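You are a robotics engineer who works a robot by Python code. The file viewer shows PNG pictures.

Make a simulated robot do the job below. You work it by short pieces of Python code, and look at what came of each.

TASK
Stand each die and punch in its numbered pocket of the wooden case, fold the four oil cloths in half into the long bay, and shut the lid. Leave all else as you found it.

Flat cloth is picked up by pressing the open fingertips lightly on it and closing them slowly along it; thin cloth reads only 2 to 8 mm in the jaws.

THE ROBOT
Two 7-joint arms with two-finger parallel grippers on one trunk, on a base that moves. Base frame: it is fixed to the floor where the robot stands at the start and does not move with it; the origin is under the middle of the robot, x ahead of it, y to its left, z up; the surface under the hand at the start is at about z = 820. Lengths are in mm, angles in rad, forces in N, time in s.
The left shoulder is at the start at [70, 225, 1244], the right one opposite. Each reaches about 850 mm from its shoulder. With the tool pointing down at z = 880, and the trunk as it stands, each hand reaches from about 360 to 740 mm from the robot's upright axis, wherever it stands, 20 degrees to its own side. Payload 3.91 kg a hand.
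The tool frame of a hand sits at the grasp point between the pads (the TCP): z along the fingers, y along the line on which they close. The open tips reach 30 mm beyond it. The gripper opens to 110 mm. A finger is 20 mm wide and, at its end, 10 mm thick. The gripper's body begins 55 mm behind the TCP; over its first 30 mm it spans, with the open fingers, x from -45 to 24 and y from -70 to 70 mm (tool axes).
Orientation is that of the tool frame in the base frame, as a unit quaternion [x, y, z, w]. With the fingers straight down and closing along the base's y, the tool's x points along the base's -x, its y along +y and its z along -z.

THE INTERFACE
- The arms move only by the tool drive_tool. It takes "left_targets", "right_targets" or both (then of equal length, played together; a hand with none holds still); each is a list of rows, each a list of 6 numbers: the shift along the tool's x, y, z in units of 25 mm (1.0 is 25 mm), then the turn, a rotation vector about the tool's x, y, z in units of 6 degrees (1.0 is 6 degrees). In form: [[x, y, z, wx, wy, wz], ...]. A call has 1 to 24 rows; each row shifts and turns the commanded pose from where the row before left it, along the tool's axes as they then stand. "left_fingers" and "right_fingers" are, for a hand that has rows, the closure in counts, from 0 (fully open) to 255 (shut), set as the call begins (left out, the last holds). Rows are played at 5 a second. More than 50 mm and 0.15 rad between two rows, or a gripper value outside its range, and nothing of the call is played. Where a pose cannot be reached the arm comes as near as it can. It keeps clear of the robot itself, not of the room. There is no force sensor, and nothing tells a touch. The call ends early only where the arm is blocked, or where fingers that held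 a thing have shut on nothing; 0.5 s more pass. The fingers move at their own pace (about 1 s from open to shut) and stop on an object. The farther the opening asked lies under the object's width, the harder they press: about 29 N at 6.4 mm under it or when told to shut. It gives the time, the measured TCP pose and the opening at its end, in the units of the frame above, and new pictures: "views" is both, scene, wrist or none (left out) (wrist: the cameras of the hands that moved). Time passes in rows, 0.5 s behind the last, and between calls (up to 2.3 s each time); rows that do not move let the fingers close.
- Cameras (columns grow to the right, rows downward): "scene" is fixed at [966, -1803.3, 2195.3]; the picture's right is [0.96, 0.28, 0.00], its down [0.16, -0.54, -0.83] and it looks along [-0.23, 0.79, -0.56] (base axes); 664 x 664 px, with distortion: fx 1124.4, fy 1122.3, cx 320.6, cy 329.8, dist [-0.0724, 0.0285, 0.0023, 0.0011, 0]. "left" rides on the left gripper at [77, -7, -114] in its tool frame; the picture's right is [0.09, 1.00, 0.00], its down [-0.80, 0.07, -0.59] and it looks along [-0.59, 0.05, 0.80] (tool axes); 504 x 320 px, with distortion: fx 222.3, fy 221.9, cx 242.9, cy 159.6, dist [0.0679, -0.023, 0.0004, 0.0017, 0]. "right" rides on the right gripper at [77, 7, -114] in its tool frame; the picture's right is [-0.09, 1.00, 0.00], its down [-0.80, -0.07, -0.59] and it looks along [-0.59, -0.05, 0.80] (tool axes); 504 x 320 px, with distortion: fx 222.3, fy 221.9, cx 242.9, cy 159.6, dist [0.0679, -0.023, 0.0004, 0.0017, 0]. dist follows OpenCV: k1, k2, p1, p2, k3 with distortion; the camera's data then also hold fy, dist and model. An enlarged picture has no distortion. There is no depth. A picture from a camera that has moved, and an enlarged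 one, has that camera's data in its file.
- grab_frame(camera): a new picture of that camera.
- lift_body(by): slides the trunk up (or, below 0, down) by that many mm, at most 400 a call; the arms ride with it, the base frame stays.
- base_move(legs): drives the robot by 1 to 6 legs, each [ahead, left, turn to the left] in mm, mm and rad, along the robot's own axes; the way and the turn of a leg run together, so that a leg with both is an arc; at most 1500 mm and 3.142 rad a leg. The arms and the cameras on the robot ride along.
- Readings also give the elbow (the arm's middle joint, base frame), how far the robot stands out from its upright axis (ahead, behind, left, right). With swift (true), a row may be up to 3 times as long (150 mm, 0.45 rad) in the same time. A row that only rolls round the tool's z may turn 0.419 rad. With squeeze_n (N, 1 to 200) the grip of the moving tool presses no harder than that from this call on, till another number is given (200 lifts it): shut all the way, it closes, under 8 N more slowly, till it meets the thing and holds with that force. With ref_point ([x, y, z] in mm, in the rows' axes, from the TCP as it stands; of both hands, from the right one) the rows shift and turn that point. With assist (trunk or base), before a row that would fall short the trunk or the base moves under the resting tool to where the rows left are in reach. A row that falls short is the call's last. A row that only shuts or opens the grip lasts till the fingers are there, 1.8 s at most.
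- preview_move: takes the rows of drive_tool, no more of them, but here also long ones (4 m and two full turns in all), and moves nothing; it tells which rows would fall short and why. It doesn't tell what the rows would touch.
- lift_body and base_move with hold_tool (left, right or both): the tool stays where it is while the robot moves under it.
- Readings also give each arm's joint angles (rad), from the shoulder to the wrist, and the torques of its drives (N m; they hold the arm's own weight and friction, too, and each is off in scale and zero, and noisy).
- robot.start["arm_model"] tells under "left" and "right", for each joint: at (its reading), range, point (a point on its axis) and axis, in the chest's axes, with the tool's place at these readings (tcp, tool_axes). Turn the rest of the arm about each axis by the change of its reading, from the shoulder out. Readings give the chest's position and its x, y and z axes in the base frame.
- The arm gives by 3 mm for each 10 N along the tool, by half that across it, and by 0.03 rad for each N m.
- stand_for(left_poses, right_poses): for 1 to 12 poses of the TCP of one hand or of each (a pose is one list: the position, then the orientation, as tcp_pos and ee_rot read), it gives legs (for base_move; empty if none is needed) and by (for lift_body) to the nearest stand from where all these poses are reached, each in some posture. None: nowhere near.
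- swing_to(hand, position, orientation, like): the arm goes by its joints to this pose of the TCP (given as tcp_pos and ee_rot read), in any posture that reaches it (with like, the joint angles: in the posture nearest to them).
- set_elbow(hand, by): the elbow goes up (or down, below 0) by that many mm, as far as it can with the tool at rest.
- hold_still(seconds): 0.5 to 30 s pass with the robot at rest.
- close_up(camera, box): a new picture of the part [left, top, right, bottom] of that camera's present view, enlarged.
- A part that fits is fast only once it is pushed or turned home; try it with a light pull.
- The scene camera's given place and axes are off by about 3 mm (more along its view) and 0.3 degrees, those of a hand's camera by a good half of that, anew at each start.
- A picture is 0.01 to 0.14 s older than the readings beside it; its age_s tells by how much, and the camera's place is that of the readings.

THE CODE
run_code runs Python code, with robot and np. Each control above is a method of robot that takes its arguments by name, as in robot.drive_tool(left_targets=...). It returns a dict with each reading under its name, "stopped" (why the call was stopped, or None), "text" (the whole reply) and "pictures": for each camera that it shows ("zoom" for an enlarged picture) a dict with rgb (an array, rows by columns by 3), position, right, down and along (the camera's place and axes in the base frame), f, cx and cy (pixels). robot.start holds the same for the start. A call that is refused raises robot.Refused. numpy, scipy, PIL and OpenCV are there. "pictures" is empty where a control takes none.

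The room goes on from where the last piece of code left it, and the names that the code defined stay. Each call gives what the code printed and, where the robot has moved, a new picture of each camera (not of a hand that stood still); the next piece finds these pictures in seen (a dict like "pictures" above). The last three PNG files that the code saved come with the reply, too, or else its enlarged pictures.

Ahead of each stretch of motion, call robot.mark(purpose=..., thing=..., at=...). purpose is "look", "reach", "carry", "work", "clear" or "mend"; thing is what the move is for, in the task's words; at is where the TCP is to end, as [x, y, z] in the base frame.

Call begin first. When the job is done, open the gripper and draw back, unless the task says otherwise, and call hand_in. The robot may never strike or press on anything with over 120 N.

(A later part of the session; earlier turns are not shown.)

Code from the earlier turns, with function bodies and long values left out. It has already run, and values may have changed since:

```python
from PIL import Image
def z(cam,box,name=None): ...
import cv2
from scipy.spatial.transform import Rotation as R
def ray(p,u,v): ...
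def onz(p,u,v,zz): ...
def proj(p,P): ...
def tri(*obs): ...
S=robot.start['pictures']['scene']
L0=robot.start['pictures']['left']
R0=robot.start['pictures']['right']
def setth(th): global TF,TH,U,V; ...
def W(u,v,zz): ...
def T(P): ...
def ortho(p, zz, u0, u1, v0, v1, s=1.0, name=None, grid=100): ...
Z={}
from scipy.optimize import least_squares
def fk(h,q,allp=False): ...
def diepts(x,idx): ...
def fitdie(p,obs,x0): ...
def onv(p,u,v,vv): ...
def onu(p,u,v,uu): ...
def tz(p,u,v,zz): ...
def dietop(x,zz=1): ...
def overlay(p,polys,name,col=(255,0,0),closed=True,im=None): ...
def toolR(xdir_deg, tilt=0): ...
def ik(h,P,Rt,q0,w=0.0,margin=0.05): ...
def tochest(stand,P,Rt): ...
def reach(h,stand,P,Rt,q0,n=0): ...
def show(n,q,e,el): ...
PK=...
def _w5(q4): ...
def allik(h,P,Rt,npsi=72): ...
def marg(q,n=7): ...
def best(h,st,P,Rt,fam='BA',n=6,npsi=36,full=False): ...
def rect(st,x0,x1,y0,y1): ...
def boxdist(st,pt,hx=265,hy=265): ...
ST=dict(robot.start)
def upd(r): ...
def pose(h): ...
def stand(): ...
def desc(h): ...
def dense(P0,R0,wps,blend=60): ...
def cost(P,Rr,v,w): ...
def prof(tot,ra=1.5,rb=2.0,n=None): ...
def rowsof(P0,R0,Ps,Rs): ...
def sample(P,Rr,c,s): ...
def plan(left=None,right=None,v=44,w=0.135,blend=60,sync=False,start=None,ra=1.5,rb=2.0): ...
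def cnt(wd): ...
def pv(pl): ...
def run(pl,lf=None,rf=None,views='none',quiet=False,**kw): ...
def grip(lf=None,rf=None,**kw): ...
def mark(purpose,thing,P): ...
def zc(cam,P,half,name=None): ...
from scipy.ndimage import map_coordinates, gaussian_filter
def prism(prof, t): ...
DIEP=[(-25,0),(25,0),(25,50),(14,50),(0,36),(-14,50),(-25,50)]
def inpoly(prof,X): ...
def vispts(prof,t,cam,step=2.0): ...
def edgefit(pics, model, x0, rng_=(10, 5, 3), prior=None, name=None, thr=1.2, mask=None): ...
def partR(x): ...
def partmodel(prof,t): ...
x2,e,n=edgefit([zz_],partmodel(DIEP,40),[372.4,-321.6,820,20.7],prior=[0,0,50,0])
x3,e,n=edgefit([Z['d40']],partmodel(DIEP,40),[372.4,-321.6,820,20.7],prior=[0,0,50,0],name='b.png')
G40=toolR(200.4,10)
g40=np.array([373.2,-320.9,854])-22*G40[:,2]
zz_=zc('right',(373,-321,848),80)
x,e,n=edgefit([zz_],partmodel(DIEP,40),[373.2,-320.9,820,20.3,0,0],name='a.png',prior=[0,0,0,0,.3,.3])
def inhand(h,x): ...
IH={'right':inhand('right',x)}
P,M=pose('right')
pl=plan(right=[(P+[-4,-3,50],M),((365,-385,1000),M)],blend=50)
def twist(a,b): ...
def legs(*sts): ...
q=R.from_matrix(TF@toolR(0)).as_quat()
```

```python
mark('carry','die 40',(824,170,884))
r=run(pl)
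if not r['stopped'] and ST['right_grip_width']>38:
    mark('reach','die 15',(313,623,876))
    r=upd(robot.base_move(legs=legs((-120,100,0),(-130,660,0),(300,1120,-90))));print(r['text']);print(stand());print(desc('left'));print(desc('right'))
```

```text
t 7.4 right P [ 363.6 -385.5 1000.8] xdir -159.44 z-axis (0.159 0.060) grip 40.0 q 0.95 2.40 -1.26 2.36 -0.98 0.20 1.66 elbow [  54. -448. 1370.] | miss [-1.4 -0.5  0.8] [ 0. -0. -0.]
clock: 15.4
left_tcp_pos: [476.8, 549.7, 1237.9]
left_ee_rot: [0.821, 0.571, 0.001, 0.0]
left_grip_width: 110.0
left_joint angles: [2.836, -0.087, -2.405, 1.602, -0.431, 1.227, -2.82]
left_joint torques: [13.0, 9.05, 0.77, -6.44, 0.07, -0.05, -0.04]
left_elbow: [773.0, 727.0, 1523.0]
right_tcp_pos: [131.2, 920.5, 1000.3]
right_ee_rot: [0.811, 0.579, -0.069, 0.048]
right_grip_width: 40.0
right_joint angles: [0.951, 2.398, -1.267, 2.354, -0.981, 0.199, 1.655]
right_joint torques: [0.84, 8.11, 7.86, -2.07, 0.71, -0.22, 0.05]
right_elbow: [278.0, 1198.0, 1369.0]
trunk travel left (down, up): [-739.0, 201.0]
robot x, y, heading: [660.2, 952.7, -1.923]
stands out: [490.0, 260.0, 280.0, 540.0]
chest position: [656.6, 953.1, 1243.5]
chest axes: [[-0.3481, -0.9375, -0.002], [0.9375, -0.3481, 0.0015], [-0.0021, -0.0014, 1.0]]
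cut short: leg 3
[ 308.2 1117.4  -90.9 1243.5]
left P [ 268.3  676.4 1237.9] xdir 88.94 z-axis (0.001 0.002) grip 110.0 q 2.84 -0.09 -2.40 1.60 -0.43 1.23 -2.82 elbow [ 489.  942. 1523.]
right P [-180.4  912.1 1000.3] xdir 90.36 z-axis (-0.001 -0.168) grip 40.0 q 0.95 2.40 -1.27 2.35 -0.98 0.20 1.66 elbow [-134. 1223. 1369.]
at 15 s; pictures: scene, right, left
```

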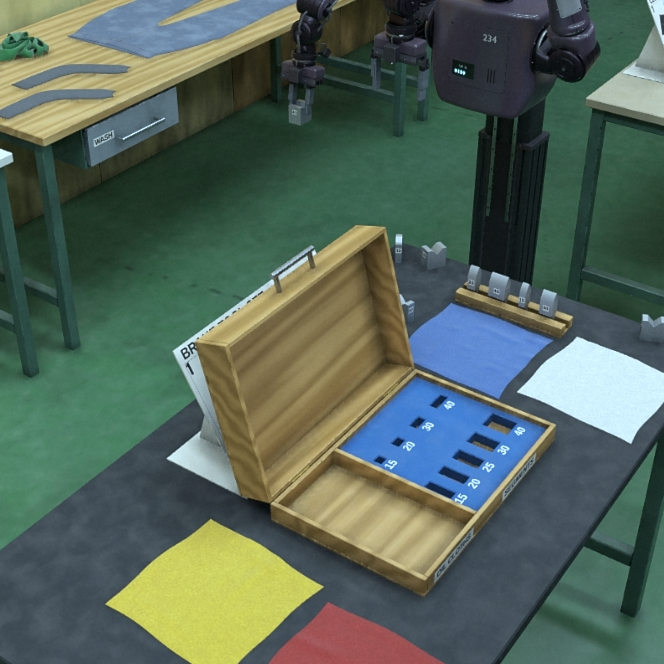

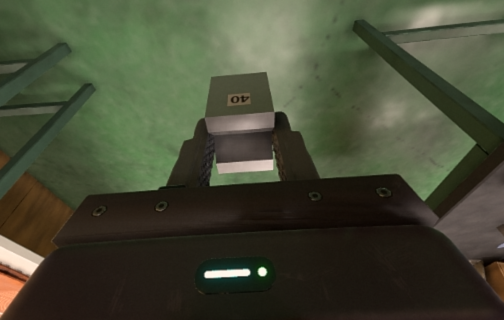

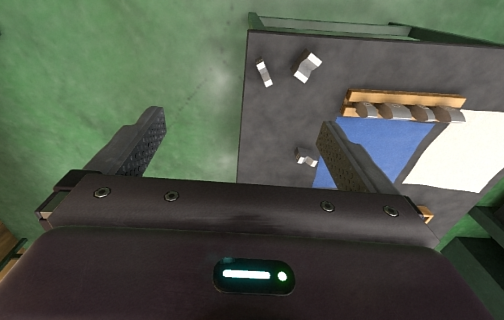

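```python
print(r['stopped'],[k for k in r.keys()])
zz_=z('left',[230,20,350,96])
for k,x0 in((15,[313,623.3,820,121.5]),(30,[398.9,641.9,820,60.8])):
    x,e,n=edgefit([zz_],partmodel(DIEP,k),x0,prior=[0,0,5,0],rng_=(14,8,4,3),name='a.png' if k==15 else 'b.png');print(k,x,e,n)
    xs_,e,n=edgefit([Z['dfar']],partmodel(DIEP,k),x0,prior=[0,0,50,0]);print('  scene',xs_,e,n)
z('scene',[380,0,620,300],'c.png')
```

```text
None ['stopped', 'text', 'clock', 'left_tcp_pos', 'left_ee_rot', 'left_grip_width', 'left_joint angles', 'left_joint torques', 'left_elbow', 'right_tcp_pos', 'right_ee_rot', 'right_grip_width', 'right_joint angles', 'right_joint torques', 'right_elbow', 'trunk travel left (down, up)', 'robot x, y, heading', 'stands out', 'chest position', 'chest axes', 'cut short', 'pictures']
15 [319.1 621.5 820.  121.2] 0.25460725659270755 152
  scene [312.7 623.4 820.  121.7] 0.2535579762094178 125
30 [405.1 638.8 820.   60.4] 0.2416895190227485 199
  scene [398.8 641.6 820.   60.6] 0.23986570885393824 247
at 15 s; pictures: a.png, b.png, c.png
```

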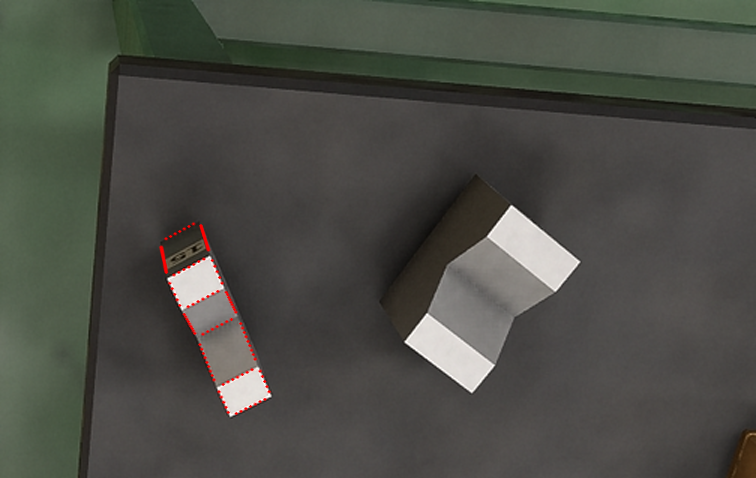

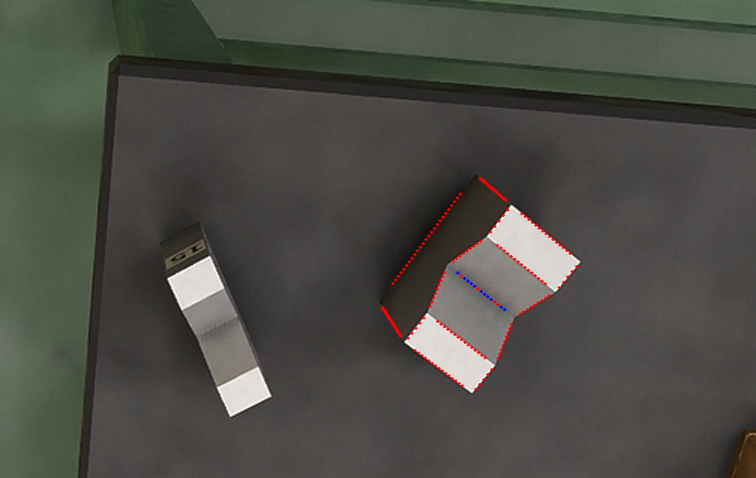

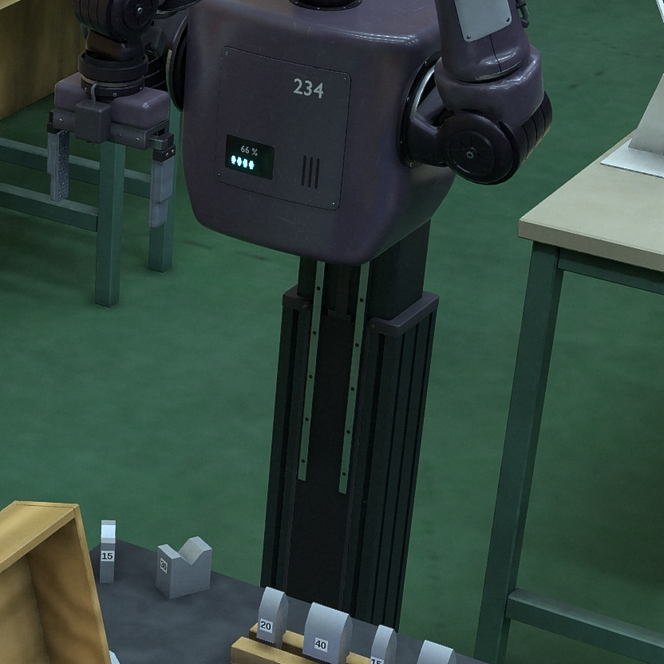

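```python
G=toolR(121.3);g=np.array([318.5,621.8,876.])
pl=plan(left=[(g+[0,0,140],G),(g+[0,0,55],G)],blend=90);r=pv(pl)
if r.get('every row is in reach') is not None:
    mark('reach','die 15',g);r=run(pl,lf=42)
    zz_=zc('left',(318.5,621.8,845),70)
    x,e,n=edgefit([zz_],partmodel(DIEP,15),[318.5,621.8,820,121.3],rng_=(14,8,4,3),name='a.png');print(x,e,n)
```

```text
rows 9 | every row is in reach
t 18.2 left P [320.  622.9 932. ] xdir 121.48 z-axis (0.004 0.001) grip 41.8 q 2.06 0.00 -2.43 1.58 -0.71 0.48 -2.57 elbow [ 512.  774. 1372.] | miss [1.5 1.1 1. ] [ 0.  -0.3  0.2]
[318.5 621.6 819.9 121.3] 0.23262582091884879 146
at 18 s; pictures: scene, left, a.png
```

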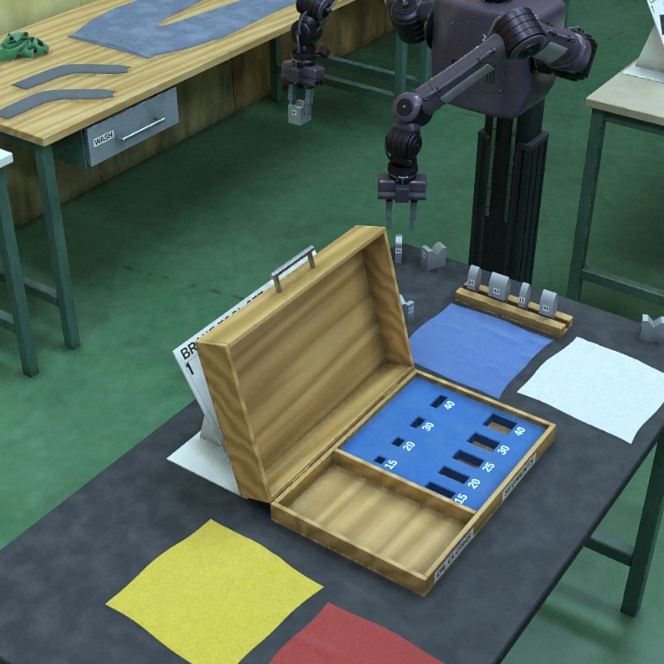

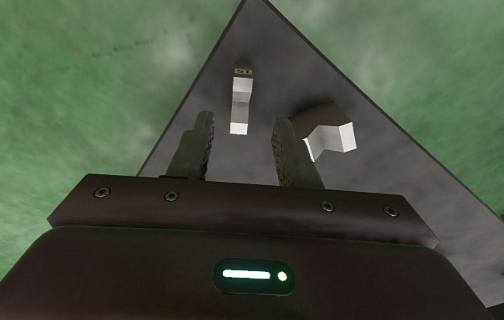

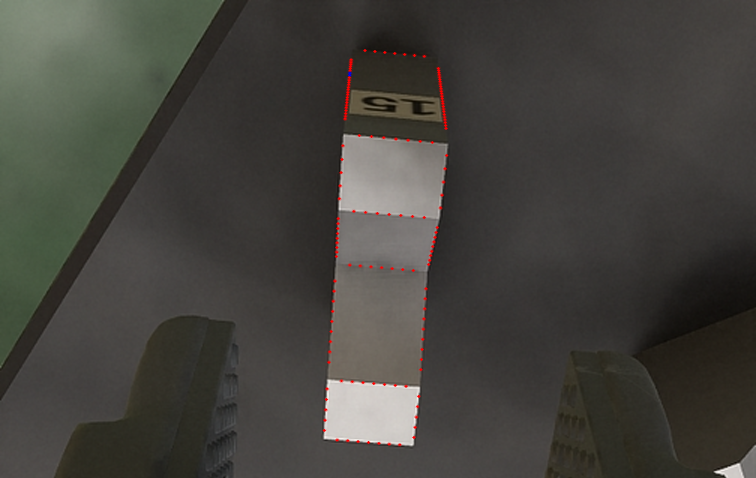

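```python
def measure_inhand(h,prof,t,x0,name='a.png',prior=(0,0,0,0,.3,.3)):
    zz_=zc(h,np.array(x0[:3])+partR(np.array(x0,float))@[0,0,28],88)
    x,e,n=edgefit([zz_],partmodel(prof,t),x0,name=name,prior=list(prior));IH[h]=inhand(h,x)
    print(h,'part',x,'%.2f'%e,n,'in hand',IH[h][0]);return x
g=np.array([318.5,621.6,876.])
r=run(plan(left=[(g,G)],v=30));grip(lf=0)
x=measure_inhand('left',DIEP,15,[318.5,621.6,820,121.3,0,0])
```

```text
t 19.4 left P [317.8 622.  875.6] xdir 121.32 z-axis (0.002 -0.001) grip 41.8 q 1.90 -0.02 -2.43 1.50 -0.72 0.39 -2.61 elbow [ 507.  757. 1327.] | miss [-0.7  0.4 -0.4] [-0.  -0.1  0. ]
grip L 14.8 R 40.0 None
left part [318.8 621.7 819.7 121.4   0.2  -0. ] 0.22 146 in hand [-0.1  0.7 56.1]
at 20 s; pictures: scene, left, a.png
```

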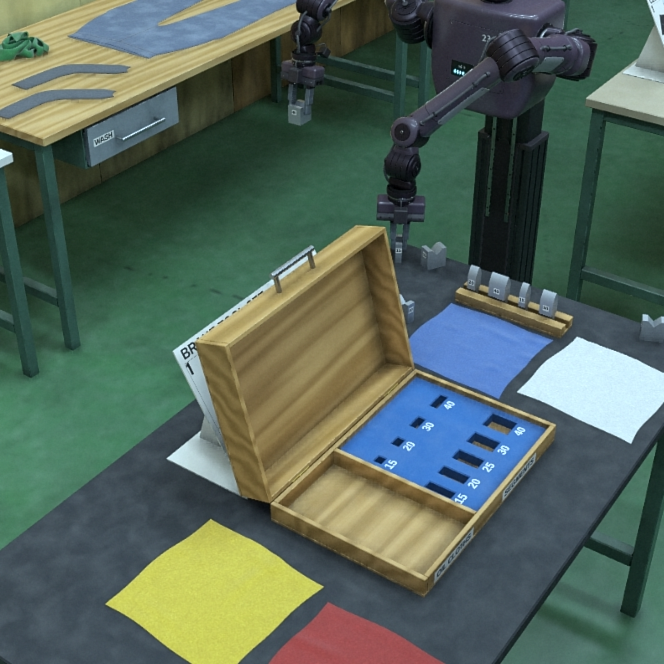

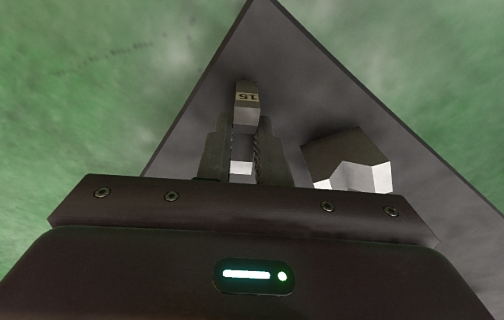

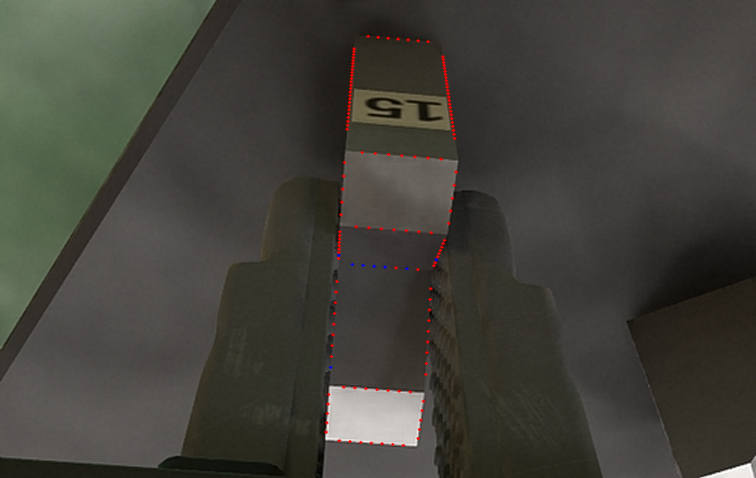

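```python
def listsol(h,st,P,Rt,fam='B'):
    p,r=tochest(st,P,Rt);q,el=allik(h,p,r,240)
    if len(q)==0: return 'none'
    f={'B':(q[:,2]<-1.0),'A':(q[:,5]<-0.6)&(np.abs(q[:,2])<1.3)}[fam]
    ok=f&(marg(q,6)>0.03)
    if not ok.any(): return 'none'
    m=np.where(ok,marg(q,7),-1);k=np.argmax(m);q7=q[ok,6]%(2*np.pi)
    return 'm %.2f q %s q7 %.2f..%.2f'%(m[k],' '.join('%.2f'%x for x in q[k]),q7.min(),q7.max())
for st in[(1145,310,215,1280),(1160,300,220,1290)]:
    print(st,'col',rect(np.array(st,float),-170,-40,-85,85)[:,0].min()-1085,'leg',boxdist(np.array(st,float),(1036,643),265,280),boxdist(np.array(st,float),(996,643),265,280))
    for n,P,xd,tl in[('pk40',(833,167,884),0,10),('pk40h',(845,167,960),0,10),('pk25',(830,43,884),0,0),('pk20',(830,-10,884),0,0),('pk30',(830,101,884),0,0),('pk30',(830,101,884),90,12),('25',(945,648,876),23.5,0),('25h',(945,648,960),23.5,0),
      ('30',(405,639,876),60.4,0),('30h',(405,639,940),60.4,0),('30t',(409,637,876),-29.6,12),('30th',(425,630,950),-29.6,12),('20',(466,403,876),-12.7,0),('20h',(466,403,960),-12.7,0),
      ('pu20',(554,562,892),0,0),('pu30',(737,562,892),0,0),('pu20h',(554,562,990),0,0),('pp40',(700,159,896),90,0),('pp15',(700,-53,896),90,0),('pp15h',(700,-53,990),90,0)]:
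        print('  ',n,listsol('right',st,P,toolR(xd,tl)))
    print('   L pk15',listsol('left',st,(831,-59,884),toolR(0)))
o,d=ray(S,20+228/664*120,420+404/664*120);print(o+d*(-260-o[0])/d[0]);o,d=ray(S,20+146/664*120,420+521/664*120);print(o+d*(-260-o[0])/d[0])
```

```text
(1145, 310, 215, 1280) col 44.01208468172081 leg 55.297462310498304 78.24051976454018
   pk40 m 0.36 q 1.72 0.17 -2.21 2.03 -1.08 -0.24 -2.30 q7 0.81..4.19
   pk40h m 0.33 q 1.96 0.17 -2.12 2.19 -1.11 -0.05 -2.17 q7 4.03..4.40
   pk25 m 0.40 q 1.62 0.01 -2.08 1.54 -1.06 0.07 -2.57 q7 0.58..4.08
   pk20 m 0.28 q 1.53 -0.12 -1.99 1.26 -1.16 0.08 -2.70 q7 0.29..4.03
   pk30 m 0.43 q 1.66 0.16 -2.11 1.78 -1.04 -0.02 -2.51 q7 3.59..4.06
   pk30 m 0.52 q 1.56 0.36 -2.04 1.92 -0.94 -0.28 2.09 q7 1.83..4.97
   25 m 0.15 q -0.81 1.96 -1.43 2.37 0.73 -0.35 1.54 q7 1.15..1.57
   25h none
   30 m 0.35 q 1.34 0.98 -2.21 0.39 -1.03 0.68 0.79 q7 0.68..1.02
   30h m 0.27 q 1.60 1.09 -2.26 0.56 -1.19 0.56 0.71 q7 0.39..0.84
   30t m 0.53 q 1.43 1.28 -2.01 0.93 -0.94 0.13 2.46 q7 2.20..2.64
   30th m 0.31 q 1.79 1.43 -2.11 1.14 -1.16 -0.00 2.43 q7 2.33..2.49
   20 m 0.36 q 1.53 1.01 -2.02 1.18 -1.11 0.16 2.62 q7 2.36..2.83
   20h m 0.26 q 1.86 1.04 -2.23 1.31 -1.21 0.24 2.67 q7 2.54..2.75
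   pu20 m 0.29 q 1.87 1.60 -2.27 1.59 -1.17 -0.02 2.17 q7 2.17..2.17
   pu30 m 0.29 q 1.54 2.09 -2.06 2.23 -1.14 -0.29 2.25 q7 2.17..2.51
   pu20h m 0.03 q 1.11 1.69 -1.24 1.69 -1.44 0.04 2.20 q7 2.20..2.20
   pp40 m 0.39 q 1.72 0.49 -2.17 1.74 -1.03 0.04 1.83 q7 1.65..2.02
   pp15 m 0.12 q 1.52 -0.29 -2.22 0.63 -1.12 0.47 1.65 q7 0.99..1.99
   pp15h m 0.19 q 1.72 -0.21 -2.08 0.80 -1.27 0.48 1.65 q7 1.49..2.12
   L pk15 m 0.41 q 1.67 0.43 -2.16 1.63 -1.02 0.06 2.15 q7 1.94..2.36
(1160, 300, 220, 1290) col 51.00483090140324 leg 62.458907590940385 88.17041197840194
   pk40 m 0.33 q 1.68 0.34 -2.24 2.08 -1.09 -0.32 -2.33 q7 0.71..4.11
   pk40h m 0.27 q 1.86 0.36 -2.12 2.25 -1.20 -0.15 -2.20 q7 4.03..4.29
   pk25 m 0.43 q 1.64 0.15 -2.14 1.64 -1.01 0.03 -2.54 q7 3.53..4.03
   pk20 m 0.41 q 1.61 0.01 -2.12 1.40 -1.03 0.13 -2.59 q7 0.34..4.03
   pk30 m 0.42 q 1.62 0.33 -2.11 1.84 -1.05 -0.10 -2.54 q7 3.59..3.98
   pk30 m 0.53 q 1.51 0.54 -2.03 1.98 -0.94 -0.34 2.04 q7 1.78..2.30
   25 m 0.24 q -0.78 1.87 -1.51 2.27 0.77 -0.30 1.60 q7 1.18..1.62
   25h m 0.07 q -0.94 2.09 -1.67 2.45 1.05 -0.14 1.52 q7 1.28..1.52
   30 m 0.21 q 1.19 1.01 -2.33 0.25 -0.84 0.91 0.92 q7 0.92..1.10
   30h m 0.27 q 1.44 1.08 -2.29 0.33 -1.15 0.75 0.65 q7 0.60..0.81
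   30t m 0.57 q 1.33 1.34 -1.98 0.83 -0.88 0.22 2.43 q7 2.17..2.62
   30th m 0.33 q 1.75 1.52 -2.09 1.06 -1.13 0.02 2.36 q7 2.33..2.38
   20 m 0.41 q 1.54 1.12 -2.10 1.17 -1.05 0.20 2.59 q7 2.33..2.75
   20h m 0.24 q 1.92 1.17 -2.33 1.30 -1.19 0.24 2.62 q7 2.49..2.67
   pu20 m 0.49 q 0.51 1.71 -1.12 1.57 -0.97 0.12 2.20 q7 2.02..2.20
   pu30 m 0.35 q 1.51 2.21 -2.07 2.17 -1.08 -0.27 2.15 q7 2.04..2.62
   pu20h m 0.27 q 0.65 1.86 -1.02 1.68 -1.20 0.19 2.20 q7 2.12..2.20
   pp40 m 0.41 q 1.68 0.67 -2.16 1.78 -1.04 -0.02 1.78 q7 1.62..1.94
   pp15 m 0.34 q 1.53 -0.06 -2.13 0.83 -1.12 0.34 1.68 q7 1.26..2.02
   pp15h m 0.35 q 1.80 -0.02 -2.20 1.04 -1.11 0.51 1.81 q7 1.57..2.12
   L pk15 m 0.42 q 1.63 0.24 -2.15 1.47 -1.01 0.11 2.12 q7 1.86..2.38
[-260.    58.6  239.8]
[-260.   -22.9  240.3]
at 20 s; pictures: none, as the robot has not moved
```

```python
P,M=pose('left')
pl=plan(left=[(P+[0,0,70],M),((430,700,1040),toolR(95))],blend=60);r=pv(pl)
if r.get('every row is in reach') is not None:
    mark('carry','die 15',(831,-59,884));r=run(pl)
    r=upd(robot.base_move(legs=legs((1030,1130,-90))));print(r['stopped'],r.get('cut short'),stand());print(desc('left'));print(desc('right'))
    pL=robot.grab_frame(camera='left')['pictures']['left'];pR=robot.grab_frame(camera='right')['pictures']['right']
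    ortho(pL,0,300,2600,-1200,1200,0.35,'a.png',grid=250)
    z('left',[300,0,504,320],'b.png')
```

```text
rows 8 | every row is in reach
t 22.6 left P [ 427.9  699.7 1040.5] xdir 95.33 z-axis (0.007 0.003) grip 14.8 q 2.58 0.30 -2.56 2.11 -0.64 0.56 -3.01 elbow [ 604.  875. 1480.] | miss [-2.1 -0.3  0.5] [ 0.2 -0.4  0.3]
None None [1031.6 1126.   -90.1 1243.4]
left P [1160.   712.6 1040.5] xdir 96.23 z-axis (0.007 0.003) grip 14.8 q 2.58 0.30 -2.56 2.12 -0.64 0.56 -3.01 elbow [1333.  890. 1480.]
right P [ 548.3  914.4 1000.6] xdir 91.19 z-axis (0.002 -0.169) grip 40.0 q 0.95 2.40 -1.26 2.36 -0.98 0.20 1.66 elbow [ 590. 1227. 1369.]
at 27 s; pictures: scene, right, left, a.png, b.png
```

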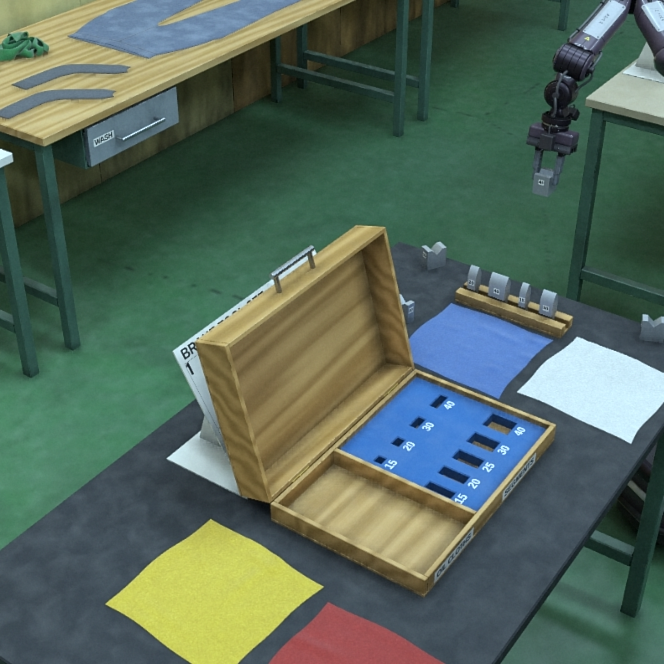

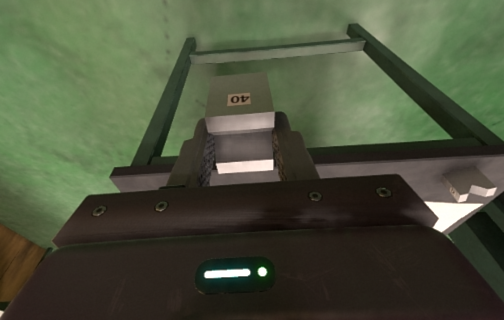

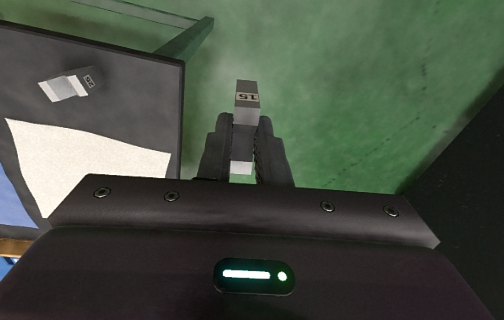

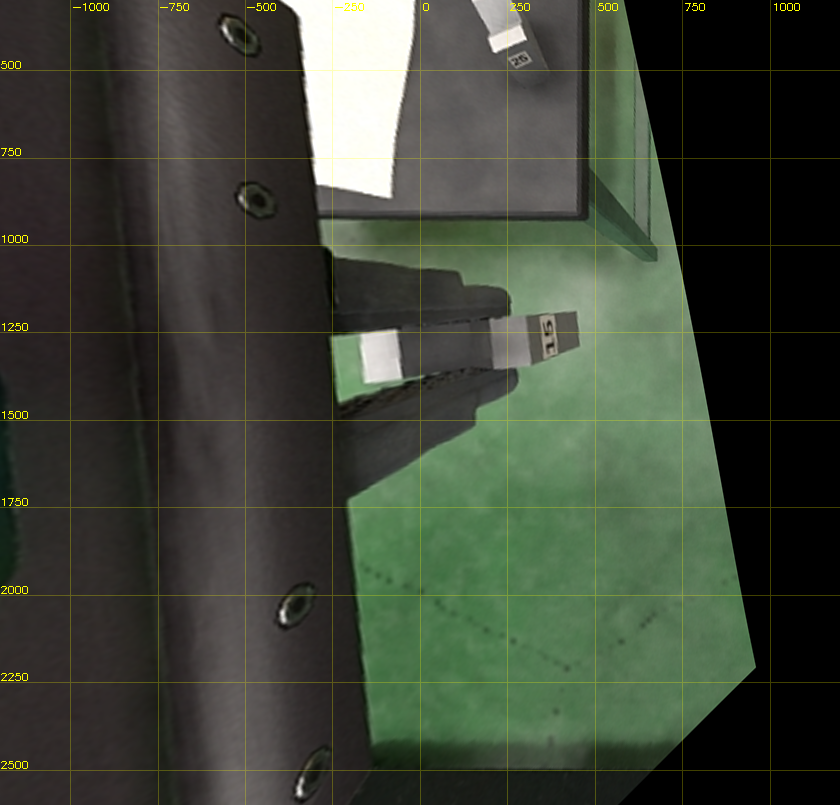

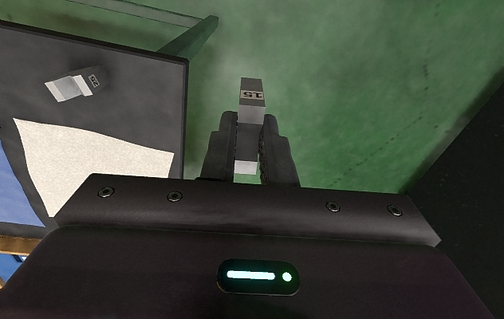

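```python
zb=z('scene',[584,430,664,590],'a.png')
zz_=z('left',[20,40,200,154])
x,e,n=edgefit([zz_],partmodel(DIEP,25),[945,648,820,23.5],prior=[0,0,5,0],rng_=(14,8,4,3),name='b.png');print(x,e,n)
print('table corner',tz(pL,185,61,820),tz(pL,180,175,820),'leg',tz(pL,214,17,0),tz(pL,213,28,0))
st=stand();M=R.from_euler('z',st[2],degrees=True).as_matrix()
def basept(x,y,zz): return TF@(M@[x,y,zz]+[st[0],st[1],0])
im=overlay(zb,[[basept(260,260,zz),basept(260,-260,zz),basept(-260,-260,zz),basept(-260,260,zz)] for zz in(240,)],None)
im=overlay(zb,[[basept(260*np.cos(a),260*np.sin(a),zz) for a in np.linspace(0,6.283,60)] for zz in(240,40)],'c.png',col=(255,255,0),im=(im.astype(float)*2).clip(0,255).astype(np.uint8))
```

```text
[945.5 646.8 820.   22.8] 0.017710670031376767 224
table corner [1082.5  697.9  820. ] [1081.6  485.3  820. ] leg [1046.6  679.6    0. ] [1046.9  638.9    0. ]
at 27 s; pictures: a.png, b.png, c.png
```

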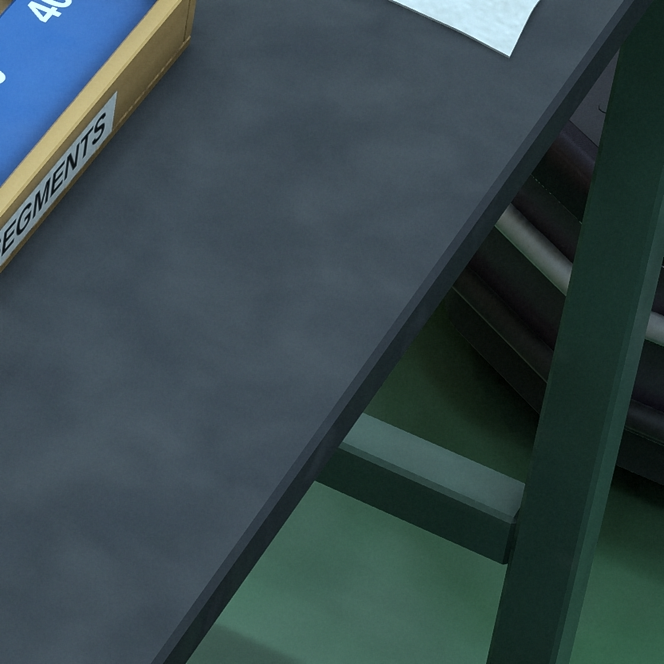

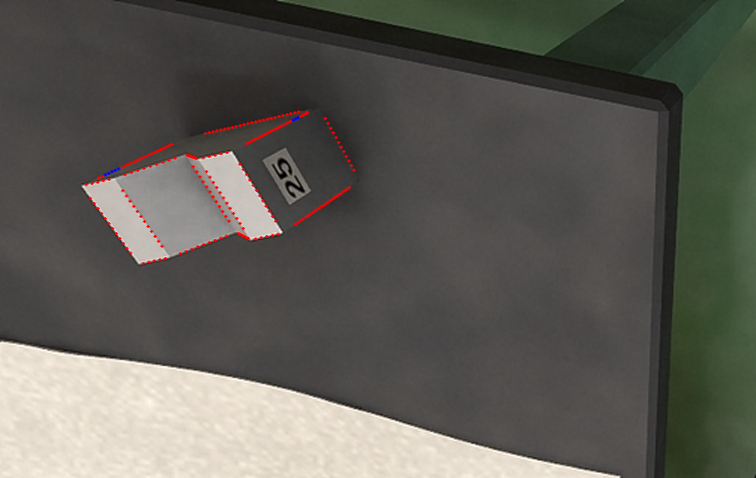

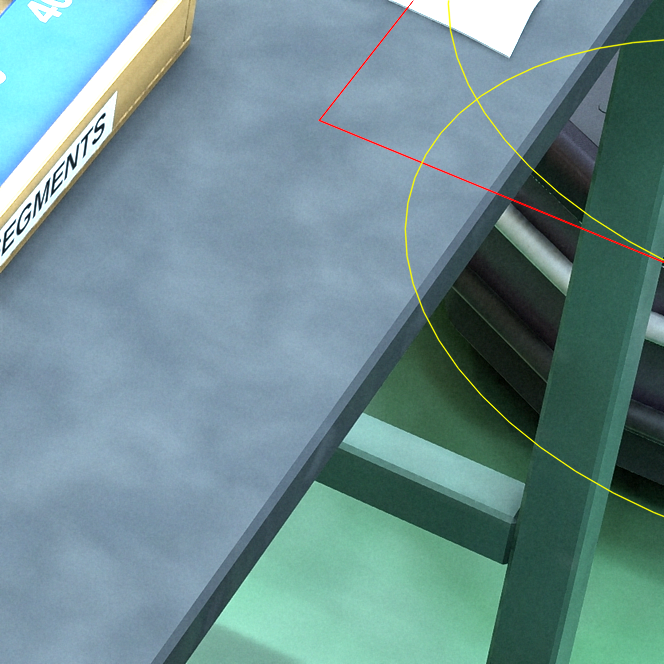

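```python
mark('carry','dies 15 and 40',(831,-59,884))
r=upd(robot.base_move(legs=legs((1450,660,-180),(1250,230,-175))));print(r['stopped'],r.get('cut short'),stand())
r=upd(robot.lift_body(by=72));print(r['stopped'],stand());print(desc('left'));print(desc('right'))
```

```text
None leg 1 [1228.4  245.   184.  1243.4]
None [1228.3  244.9  184.  1315.1]
left P [ 823.2   92.5 1112.1] xdir 10.35 z-axis (0.004 -0.007) grip 14.8 q 2.58 0.30 -2.56 2.12 -0.64 0.56 -3.01 elbow [1013.  -69. 1551.]
right P [ 981.3  716.7 1071.9] xdir 5.35 z-axis (-0.168 -0.016) grip 40.0 q 0.95 2.40 -1.26 2.36 -0.98 0.20 1.66 elbow [1296.  696. 1442.]
at 35 s; pictures: scene, right, left
```

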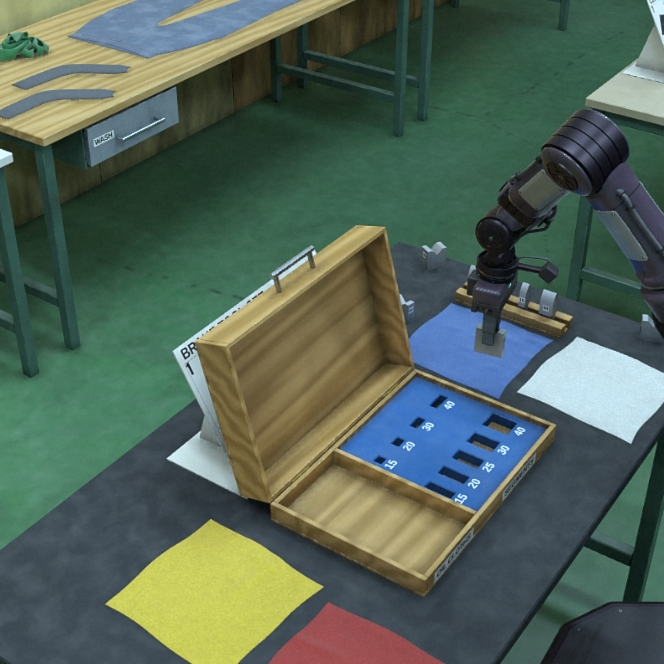

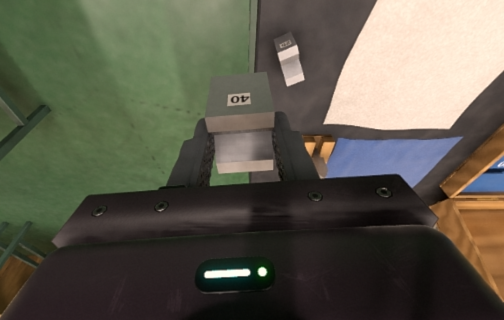

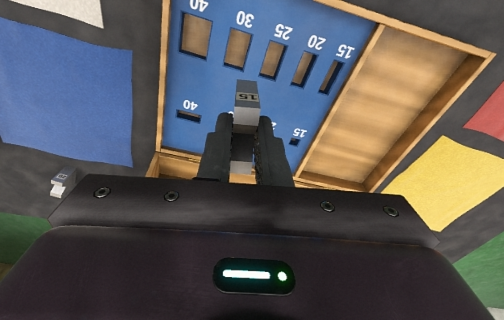

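```python
za=z('left',[170,0,270,100],'a.png');zb=z('left',[255,20,355,110],'b.png')
def pockmodel(x,p):
    # x: u,v,z,yaw,lu,lv,chamfer : outer mouth at z, inner edge 'chamfer' smaller and lower
    S_=[];
    for lev in(0,1):
        for ax in(0,1):
            for sg in(-1,1):
                for s in np.linspace(-0.7,0.7,14): S_.append((lev,ax,sg,s))
    S_=np.array(S_);cam=T(p['position'])-x[:3]
    # the chamfer on the side nearest the camera may be hidden: keep the inner edge only where it faces the camera
    nrm=np.zeros((len(S_),3));nrm[np.arange(len(S_)),S_[:,1].astype(int)]=-S_[:,2];nrm[:,2]=1
    S_=S_[(S_[:,0]==0)|((nrm@cam)/np.linalg.norm(cam)/1.414>0.35)]
    def f(y):
        lev,ax,sg,s=S_.T;hu=y[4]/2-lev*y[6];hv=y[5]/2-lev*y[6]
        P=np.c_[np.where(ax==0,sg,s)*hu,np.where(ax==0,s,sg)*hv,-lev*y[6]];Tn=np.c_[ax,1-ax,0*ax];M=partR(y[:4])
        return P@M.T+y[:3],Tn@M.T
    return f
PKL={}
for n_,t,p in(('d40',40,za),('d30',30,za),('d25',25,zb),('d20',20,zb),('d15',15,zb)):
    x0=[PK[n_][0]+4,PK[n_][1]-2,848,0,56,t+6,2]
    print(n_,proj(p,W(*x0[:3])))
overlay(za,[[W(PK[k][0]+4+a*28,PK[k][1]-2+b*(int(k[1:])+6)/2,848) for a,b in((-1,-1),(1,-1),(1,1),(-1,1))] for k in('d40','d30','d25')],'c.png')
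```

```text
d40 [[164.3 117.2]]
d30 [[303.  157.2]]
d25 [[133.9 141.8]]
d20 [[245.3 174.9]]
d15 [[341.8 202.3]]
at 35 s; pictures: a.png, b.png, c.png
```

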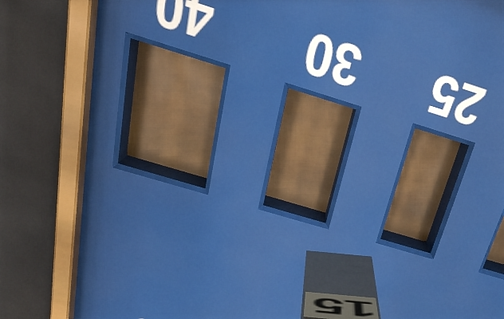

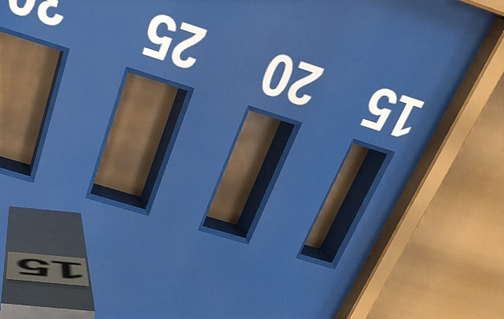

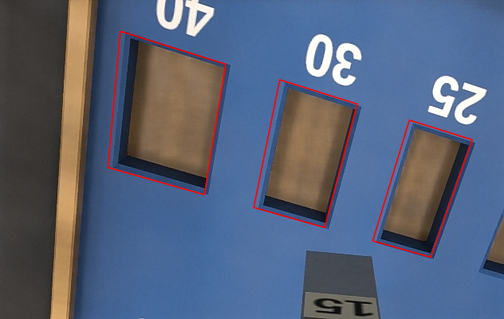

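```python
cs={'d40':(za,[(124,31),(231,64),(208,194),(113,167)]),'d30':(za,[(284,82),(362,106),(329,228),(257,208)]),'d25':(zb,[(124,67),(194,87),(149,215),(85,197)]),'d20':(zb,[(248,105),(301,122),(249,244),(198,230)]),'d15':(zb,[(353,139),(394,152),(335,268),(296,258)])}
for k,(p,c) in cs.items():
    q=np.array([tz(p,*a,848) for a in c]);m=q.mean(0)
    x,e,n=edgefit([p],pockmodel,[m[0],m[1],848,-0.3,55.5,int(k[1:])+5.5,2],rng_=(2,1.5),prior=[0,0,50,0,0,0,0],name='a.png' if k=='d40' else 'b.png')
    PKL[k]=x;print(k,q[:,:2].ravel(),m,'fit',np.round(x,2).tolist(),'%.2f'%e,n,'vs scene',x[:2]-PK[k])
def held(h):
    P,M=pose(h);Rp=M@IH[h][1];e=R.from_matrix(Rp).as_euler('ZYX',degrees=True);return np.r_[P+M@IH[h][0],e[0],e[2],e[1]]
def partR(x):
    M=R.from_euler('z',x[3],degrees=True).as_matrix()
    return M@R.from_euler('xy',x[4:6],degrees=True).as_matrix() if len(x)==6 else M
old=dict(IH)
for h,t in(('left',15),('right',40)):
    print(held(h));x=measure_inhand(h,DIEP,t,held(h),name='c.png',prior=(0,0,0,0,.05,.05));print('change',IH[h][0]-old[h][0],np.degrees(R.from_matrix(IH[h][1]@old[h][1].T).as_rotvec()))
```

```text
d40 [856.2 189.1 856.4 142.4 800.4 142.9 800.5 188.3] [828.4 165.7 848. ] fit [828.2, 165.82, 848.0, -0.19, 55.9, 45.93, 2.02] 0.03 119 vs scene [ 4.4 -4. ]
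d30 [855.8 118.2 856.   81.9 800.5  82.1 800.3 118.6] [828.1 100.2 848. ] fit [827.94, 100.27, 848.0, -0.24, 55.93, 35.93, 2.03] 0.01 119 vs scene [ 3.6 -4.2]
d25 [855.1  58.  855.8  26.7 800.1  26.4 800.   57.6] [827.8  42.2 848. ] fit [827.71, 42.17, 848.0, -0.25, 55.88, 30.94, 1.99] 0.01 119 vs scene [ 3.3 -3.8]
d20 [855.4   1.5 855.2 -23.7 799.7 -24.3 799.5   1.7] [827.5 -11.2 848. ] fit [827.49, -10.95, 848.0, -0.23, 55.93, 25.97, 2.03] 0.05 119 vs scene [ 3.1 -3.5]
d15 [855.  -49.1 854.9 -69.5 799.8 -69.6 799.4 -49. ] [827.3 -59.3 848. ] fit [827.3, -59.11, 848.0, -0.25, 55.9, 20.85, 2.03] 0.04 105 vs scene [ 2.4 -3.5]
[ 823.5   91.4 1056.    10.4   -0.7   -0.2]
left part [ 824.7   91.2 1056.    10.3   -0.6   -0.3] 0.20 154 in hand [ 1.1  1.1 56.1]
change [ 1.1  0.4 -0. ] [0.  0.1 0.2]
[ 977.7  716.5 1016.1 -174.8   -0.3   -0.1]
right part [ 978.4  717.4 1016.  -174.9   -0.2   -0. ] 0.08 228 in hand [ 6.6 -1.  55.6]
change [ 0.8 -0.8  0. ] [-0.1  0.1  0.1]
at 35 s; pictures: a.png, b.png, c.png
```

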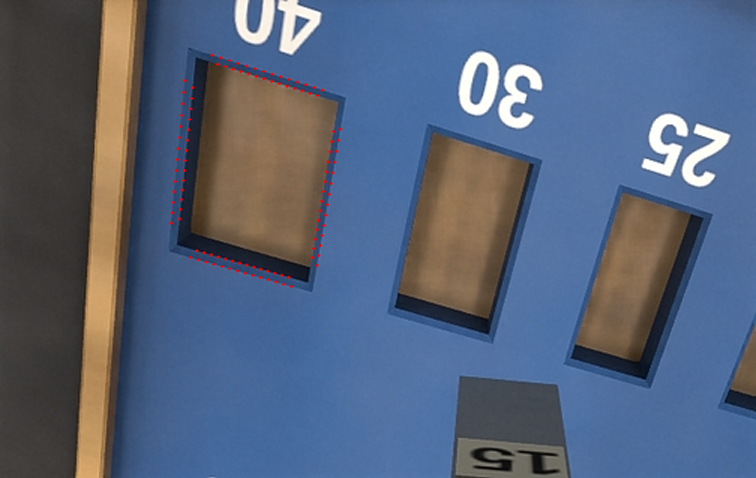

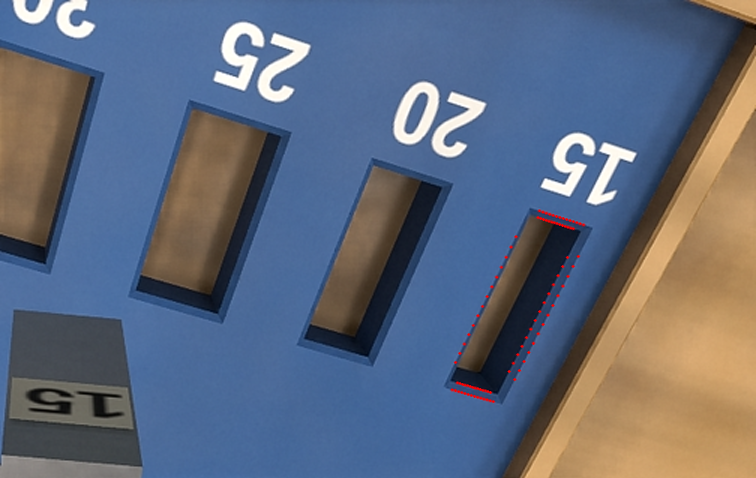

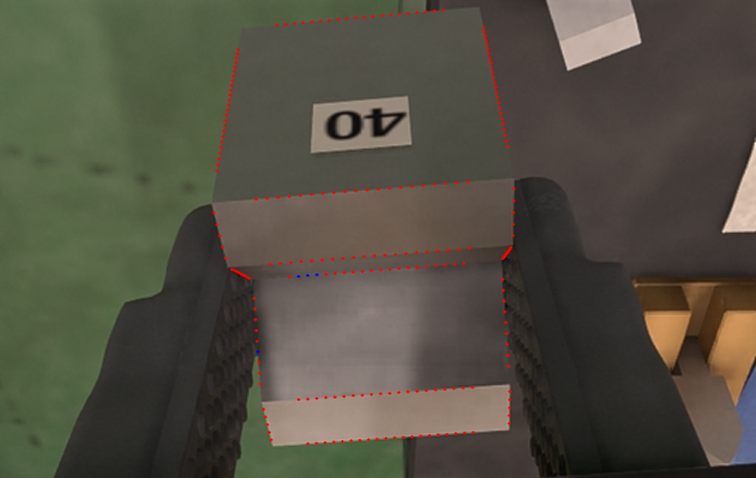

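```python
for i in range(2):
    r=robot.grab_frame(camera='left');print([k for k in r.keys()]);p=r['pictures']['left'];print(p['position'],p['along'].round(4).tolist())
def camT(p): return T(p['position']),TF.T@np.c_[p['right'],p['down'],p['along']]
for h,p0 in(('left',L0),('right',R0)):
    P=T(robot.start[h+'_tcp_pos']);M=TF.T@R.from_quat(robot.start[h+'_ee_rot']).as_matrix();c,C=camT(p0);print(h,np.round(M.T@(c-P),2).tolist(),np.round(M.T@C,4).tolist())
    P,M=pose(h);c,C=camT(robot.grab_frame(camera=h)['pictures'][h]);print(h,np.round(M.T@(c-P),2).tolist(),np.round(M.T@C,4).tolist())
    c,C=camT(seen[h]);print(h,np.round(M.T@(c-P),2).tolist(),np.round(M.T@C,4).tolist()) if False else None
```

```text
['stopped', 'text', 'taken', 'pictures']
[ 884.8 -189.9 1226.7] [-0.5924, 0.0341, -0.8049]
['stopped', 'text', 'taken', 'pictures']
[ 884.8 -189.9 1226.7] [-0.5924, 0.0341, -0.8049]
left [76.94, -7.22, -114.36] [[0.0872, -0.8006, -0.5929], [0.9962, 0.0708, 0.0511], [0.0011, -0.5951, 0.8037]]
left [77.45, -6.09, -114.45] [[0.0871, -0.8008, -0.5926], [0.9962, 0.0698, 0.0522], [-0.0004, -0.5949, 0.8038]]
right [76.59, 7.28, -115.09] [[-0.0873, -0.8013, -0.5919], [0.9961, -0.0692, -0.0532], [0.0015, -0.5942, 0.8043]]
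right [77.03, 6.46, -115.23] [[-0.0888, -0.8015, -0.5913], [0.996, -0.0711, -0.0531], [0.0005, -0.5937, 0.8047]]
at 35 s; pictures: none, as the robot has not moved
```

```python
def orth(M): u_,_,v_=np.linalg.svd(M);return u_@v_
MOUNT={'left':(np.array([77,-7,-114.4]),orth(np.array([[0.0872,-0.8007,-0.5927],[0.9962,0.0703,0.0516],[0.0003,-0.595,0.8037]]))),
       'right':(np.array([77,7,-115.1]),orth(np.array([[-0.088,-0.8014,-0.5916],[0.996,-0.0702,-0.0531],[0.001,-0.594,0.8045]])))}
def rpose(h): return T(ST[h+'_tcp_pos']),TF.T@R.from_quat(ST[h+'_ee_rot']).as_matrix()
_pc={};CAMS={}
def upd(r):
    for k,v in r.items():
        if k not in('pictures',): ST[k]=v
    _pc.clear();return r
def pose(h):
    if h not in _pc:
        p=robot.grab_frame(camera=h)['pictures'][h];CAMS[h]=p;c,C=camT(p);M=orth(C)@MOUNT[h][1].T;_pc[h]=(c-M@MOUNT[h][0],M)
    return _pc[h][0].copy(),_pc[h][1].copy()
def zc(cam,P,half,name=None):
    if cam=='scene': p=S
    else: pose(cam);p=CAMS[cam]
    c=proj(p,W(*P))[0];hh,ww=p['rgb'].shape[:2];hx=half;hy=half*hh/ww
    x0=int(np.clip(c[0]-hx,0,ww-2*hx));y0=int(np.clip(c[1]-hy,0,hh-2*hy))
    return z(cam,[x0,y0,int(x0+2*hx),int(y0+2*hy)],name)
for h,t in(('left',15),('right',40)):
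    x=measure_inhand(h,DIEP,t,held(h),name=None,prior=(0,0,0,0,.05,.05))
def tcpfor(h,pos,yaw):
    # TCP pose that puts the held part's base at pos, upright, with the given yaw
    M=R.from_euler('z',yaw,degrees=True).as_matrix()@IH[h][1].T;return np.array(pos,float)-M@IH[h][0],M
YAW=-0.24
PL,ML=tcpfor('left',[*PKL['d15'][:2],872],YAW);PR,MR=tcpfor('right',[*PKL['d40'][:2],872],YAW)
print(PL,ML[:,0],PR,MR[:,0])
P,M=pose('right');Rz=lambda a:R.from_euler('z',a,degrees=True).as_matrix()
pl=plan(left=[(PL+[0,0,90],ML),(PL,ML)],right=[((850,480,1020),Rz(85)@M),(PR+[0,0,45],MR),(PR,MR)],w=0.148,blend=120);r=pv(pl);print(pl['right']['P'])
```

```text
left part [ 824.7   91.1 1056.1   10.2   -0.6   -0.2] 0.17 153 in hand [ 0.6  0.1 56.1]
right part [ 978.4  717.4 1016.  -174.9   -0.2    0. ] 0.15 229 in hand [ 6.6 -0.5 55.7]
[826.8 -59.1 928.1] [ 1. -0. -0.] [825.3 166.1 928. ] [-1.   0.  -0.2]
rows 24 | left hand would fall short: row 2, 3, 4, 5, 6, 7, 8, 9, 10, 11, 12, 13, 14, 15, 16, 17, 19, 23 (row 2: joint 3, 7 at its end (1 is at the shoulder); short by 12.0 mm and 0.017 rad; another posture of the arm reaches the last pose; with assist the robot looks for a place from which the rows are in reach)
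right hand would fall short: row 23 (row 23: the arm would meet the other arm; short by 20.0 mm and 0.0 rad; the last pose is in reach with the trunk moved by 100.0 mm; with assist the robot looks for a place from which the rows are in reach)
[[ 977.   709.5 1070.3]
 [ 965.1  688.  1065.6]
 [ 952.2  664.6 1060.5]
 [ 939.3  641.3 1055.3]
 [ 926.3  617.9 1050.2]
 [ 913.4  594.5 1045.1]
 [ 900.6  571.1 1040. ]
 [ 888.9  547.3 1035. ]
 [ 878.4  523.2 1030.1]
 [ 869.2  498.6 1025.4]
 [ 861.1  473.4 1020.7]
 [ 853.8  445.7 1015.8]
 [ 847.9  417.5 1011.1]
 [ 843.5  388.8 1006.4]
 [ 840.5  359.7 1002. ]
 [ 838.2  330.3  997.6]
 [ 835.9  301.   993.2]
 [ 833.6  272.   988.8]
 [ 831.6  246.1  984.3]
 [ 829.8  223.8  979.6]
 [ 828.4  205.1  974.8]
 [ 826.3  179.6  965.2]
 [ 825.3  166.1  938.9]
 [ 825.3  166.1  928. ]]
at 35 s; pictures: scene, 080_zoom.png, 082_zoom.png
```

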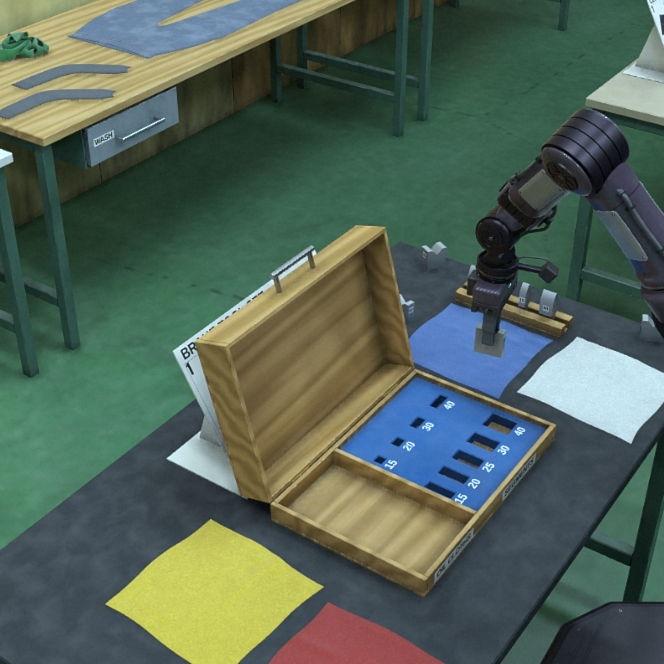

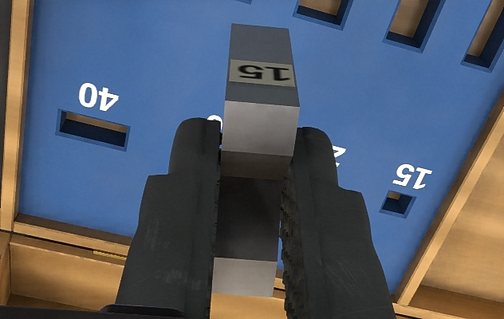

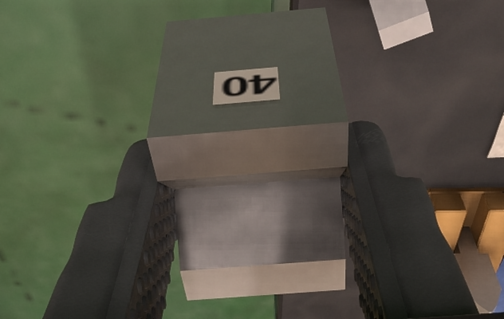

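```python
PL,ML=tcpfor('left',[*PKL['d15'][:2],872],YAW+180)
Pl,Ml=pose('left')
wl=[((828,-20,1030),Rz(85)@Ml),(PL+[0,0,45],ML),(PL,ML)]
wr=[((850,480,1020),Rz(85)@M),(PR+[0,0,45],MR),(PR,MR)]
pl=plan(left=wl,right=wr,w=0.148,blend=120);r=pv(pl)
```

```text
rows 24 | every row is in reach
at 35 s; pictures: scene
```

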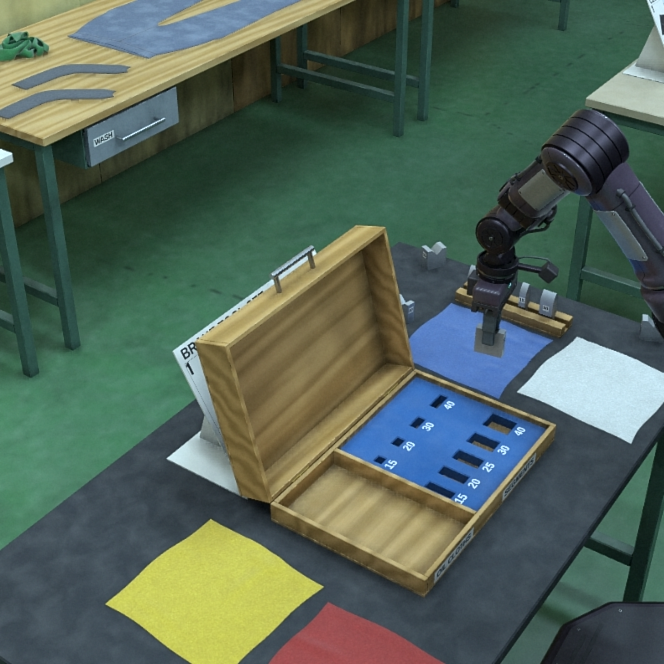

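```python
mark('carry','dies 15 and 40',(827,-59,884))
r=run(pl)
def pocket_by(h,k,x0,name,half=60,fixsize=True):
    p=zc(h,x0[:3],half)
    # ignore points hidden behind the held part
    xh=held(h);prof,t=HELD[h];C=np.array([[a,s*t/2,b] for a,b in prof for s in(-1,1)])@partR(xh).T+xh[:3]
    hull=cv2.convexHull(proj(p,C@TF.T).astype(np.float32))
    mask=lambda P,q,p_:np.array([cv2.pointPolygonTest(hull,(float(a),float(b)),True)<-6 for a,b in q])
    overlay(p,[[W(x0[0]+a*x0[4]/2,x0[1]+b*x0[5]/2,848) for a,b in((-1,-1),(1,-1),(1,1),(-1,1))]],name)
    return p,mask
HELD={'left':(DIEP,15),'right':(DIEP,40)}
pl_,ml_=pocket_by('left','d15',PKL['d15'],'a.png',70);pr_,mr_=pocket_by('right','d40',PKL['d40'],'b.png',70)
```

```text
t 40.9 left P [827.  -57.4 927.8] xdir -179.99 z-axis (-0.002 0.001) grip 14.8 q 1.70 0.99 -2.15 1.89 -1.09 -0.08 -0.78 elbow [1014. -233. 1328.] | miss [-0.8  1.7 -0.2] [0.2 0.2 0.1]
t 40.9 right P [825.1 166.7 927.3] xdir 179.68 z-axis (0.166 0.007) grip 40.0 q 1.58 -0.03 -2.02 1.41 -1.14 0.24 -0.05 elbow [ 848.  422. 1311.] | miss [-0.2  0.7 -0.7] [ 0.2  0.2 -0.2]
at 41 s; pictures: scene, right, left, a.png, b.png
```

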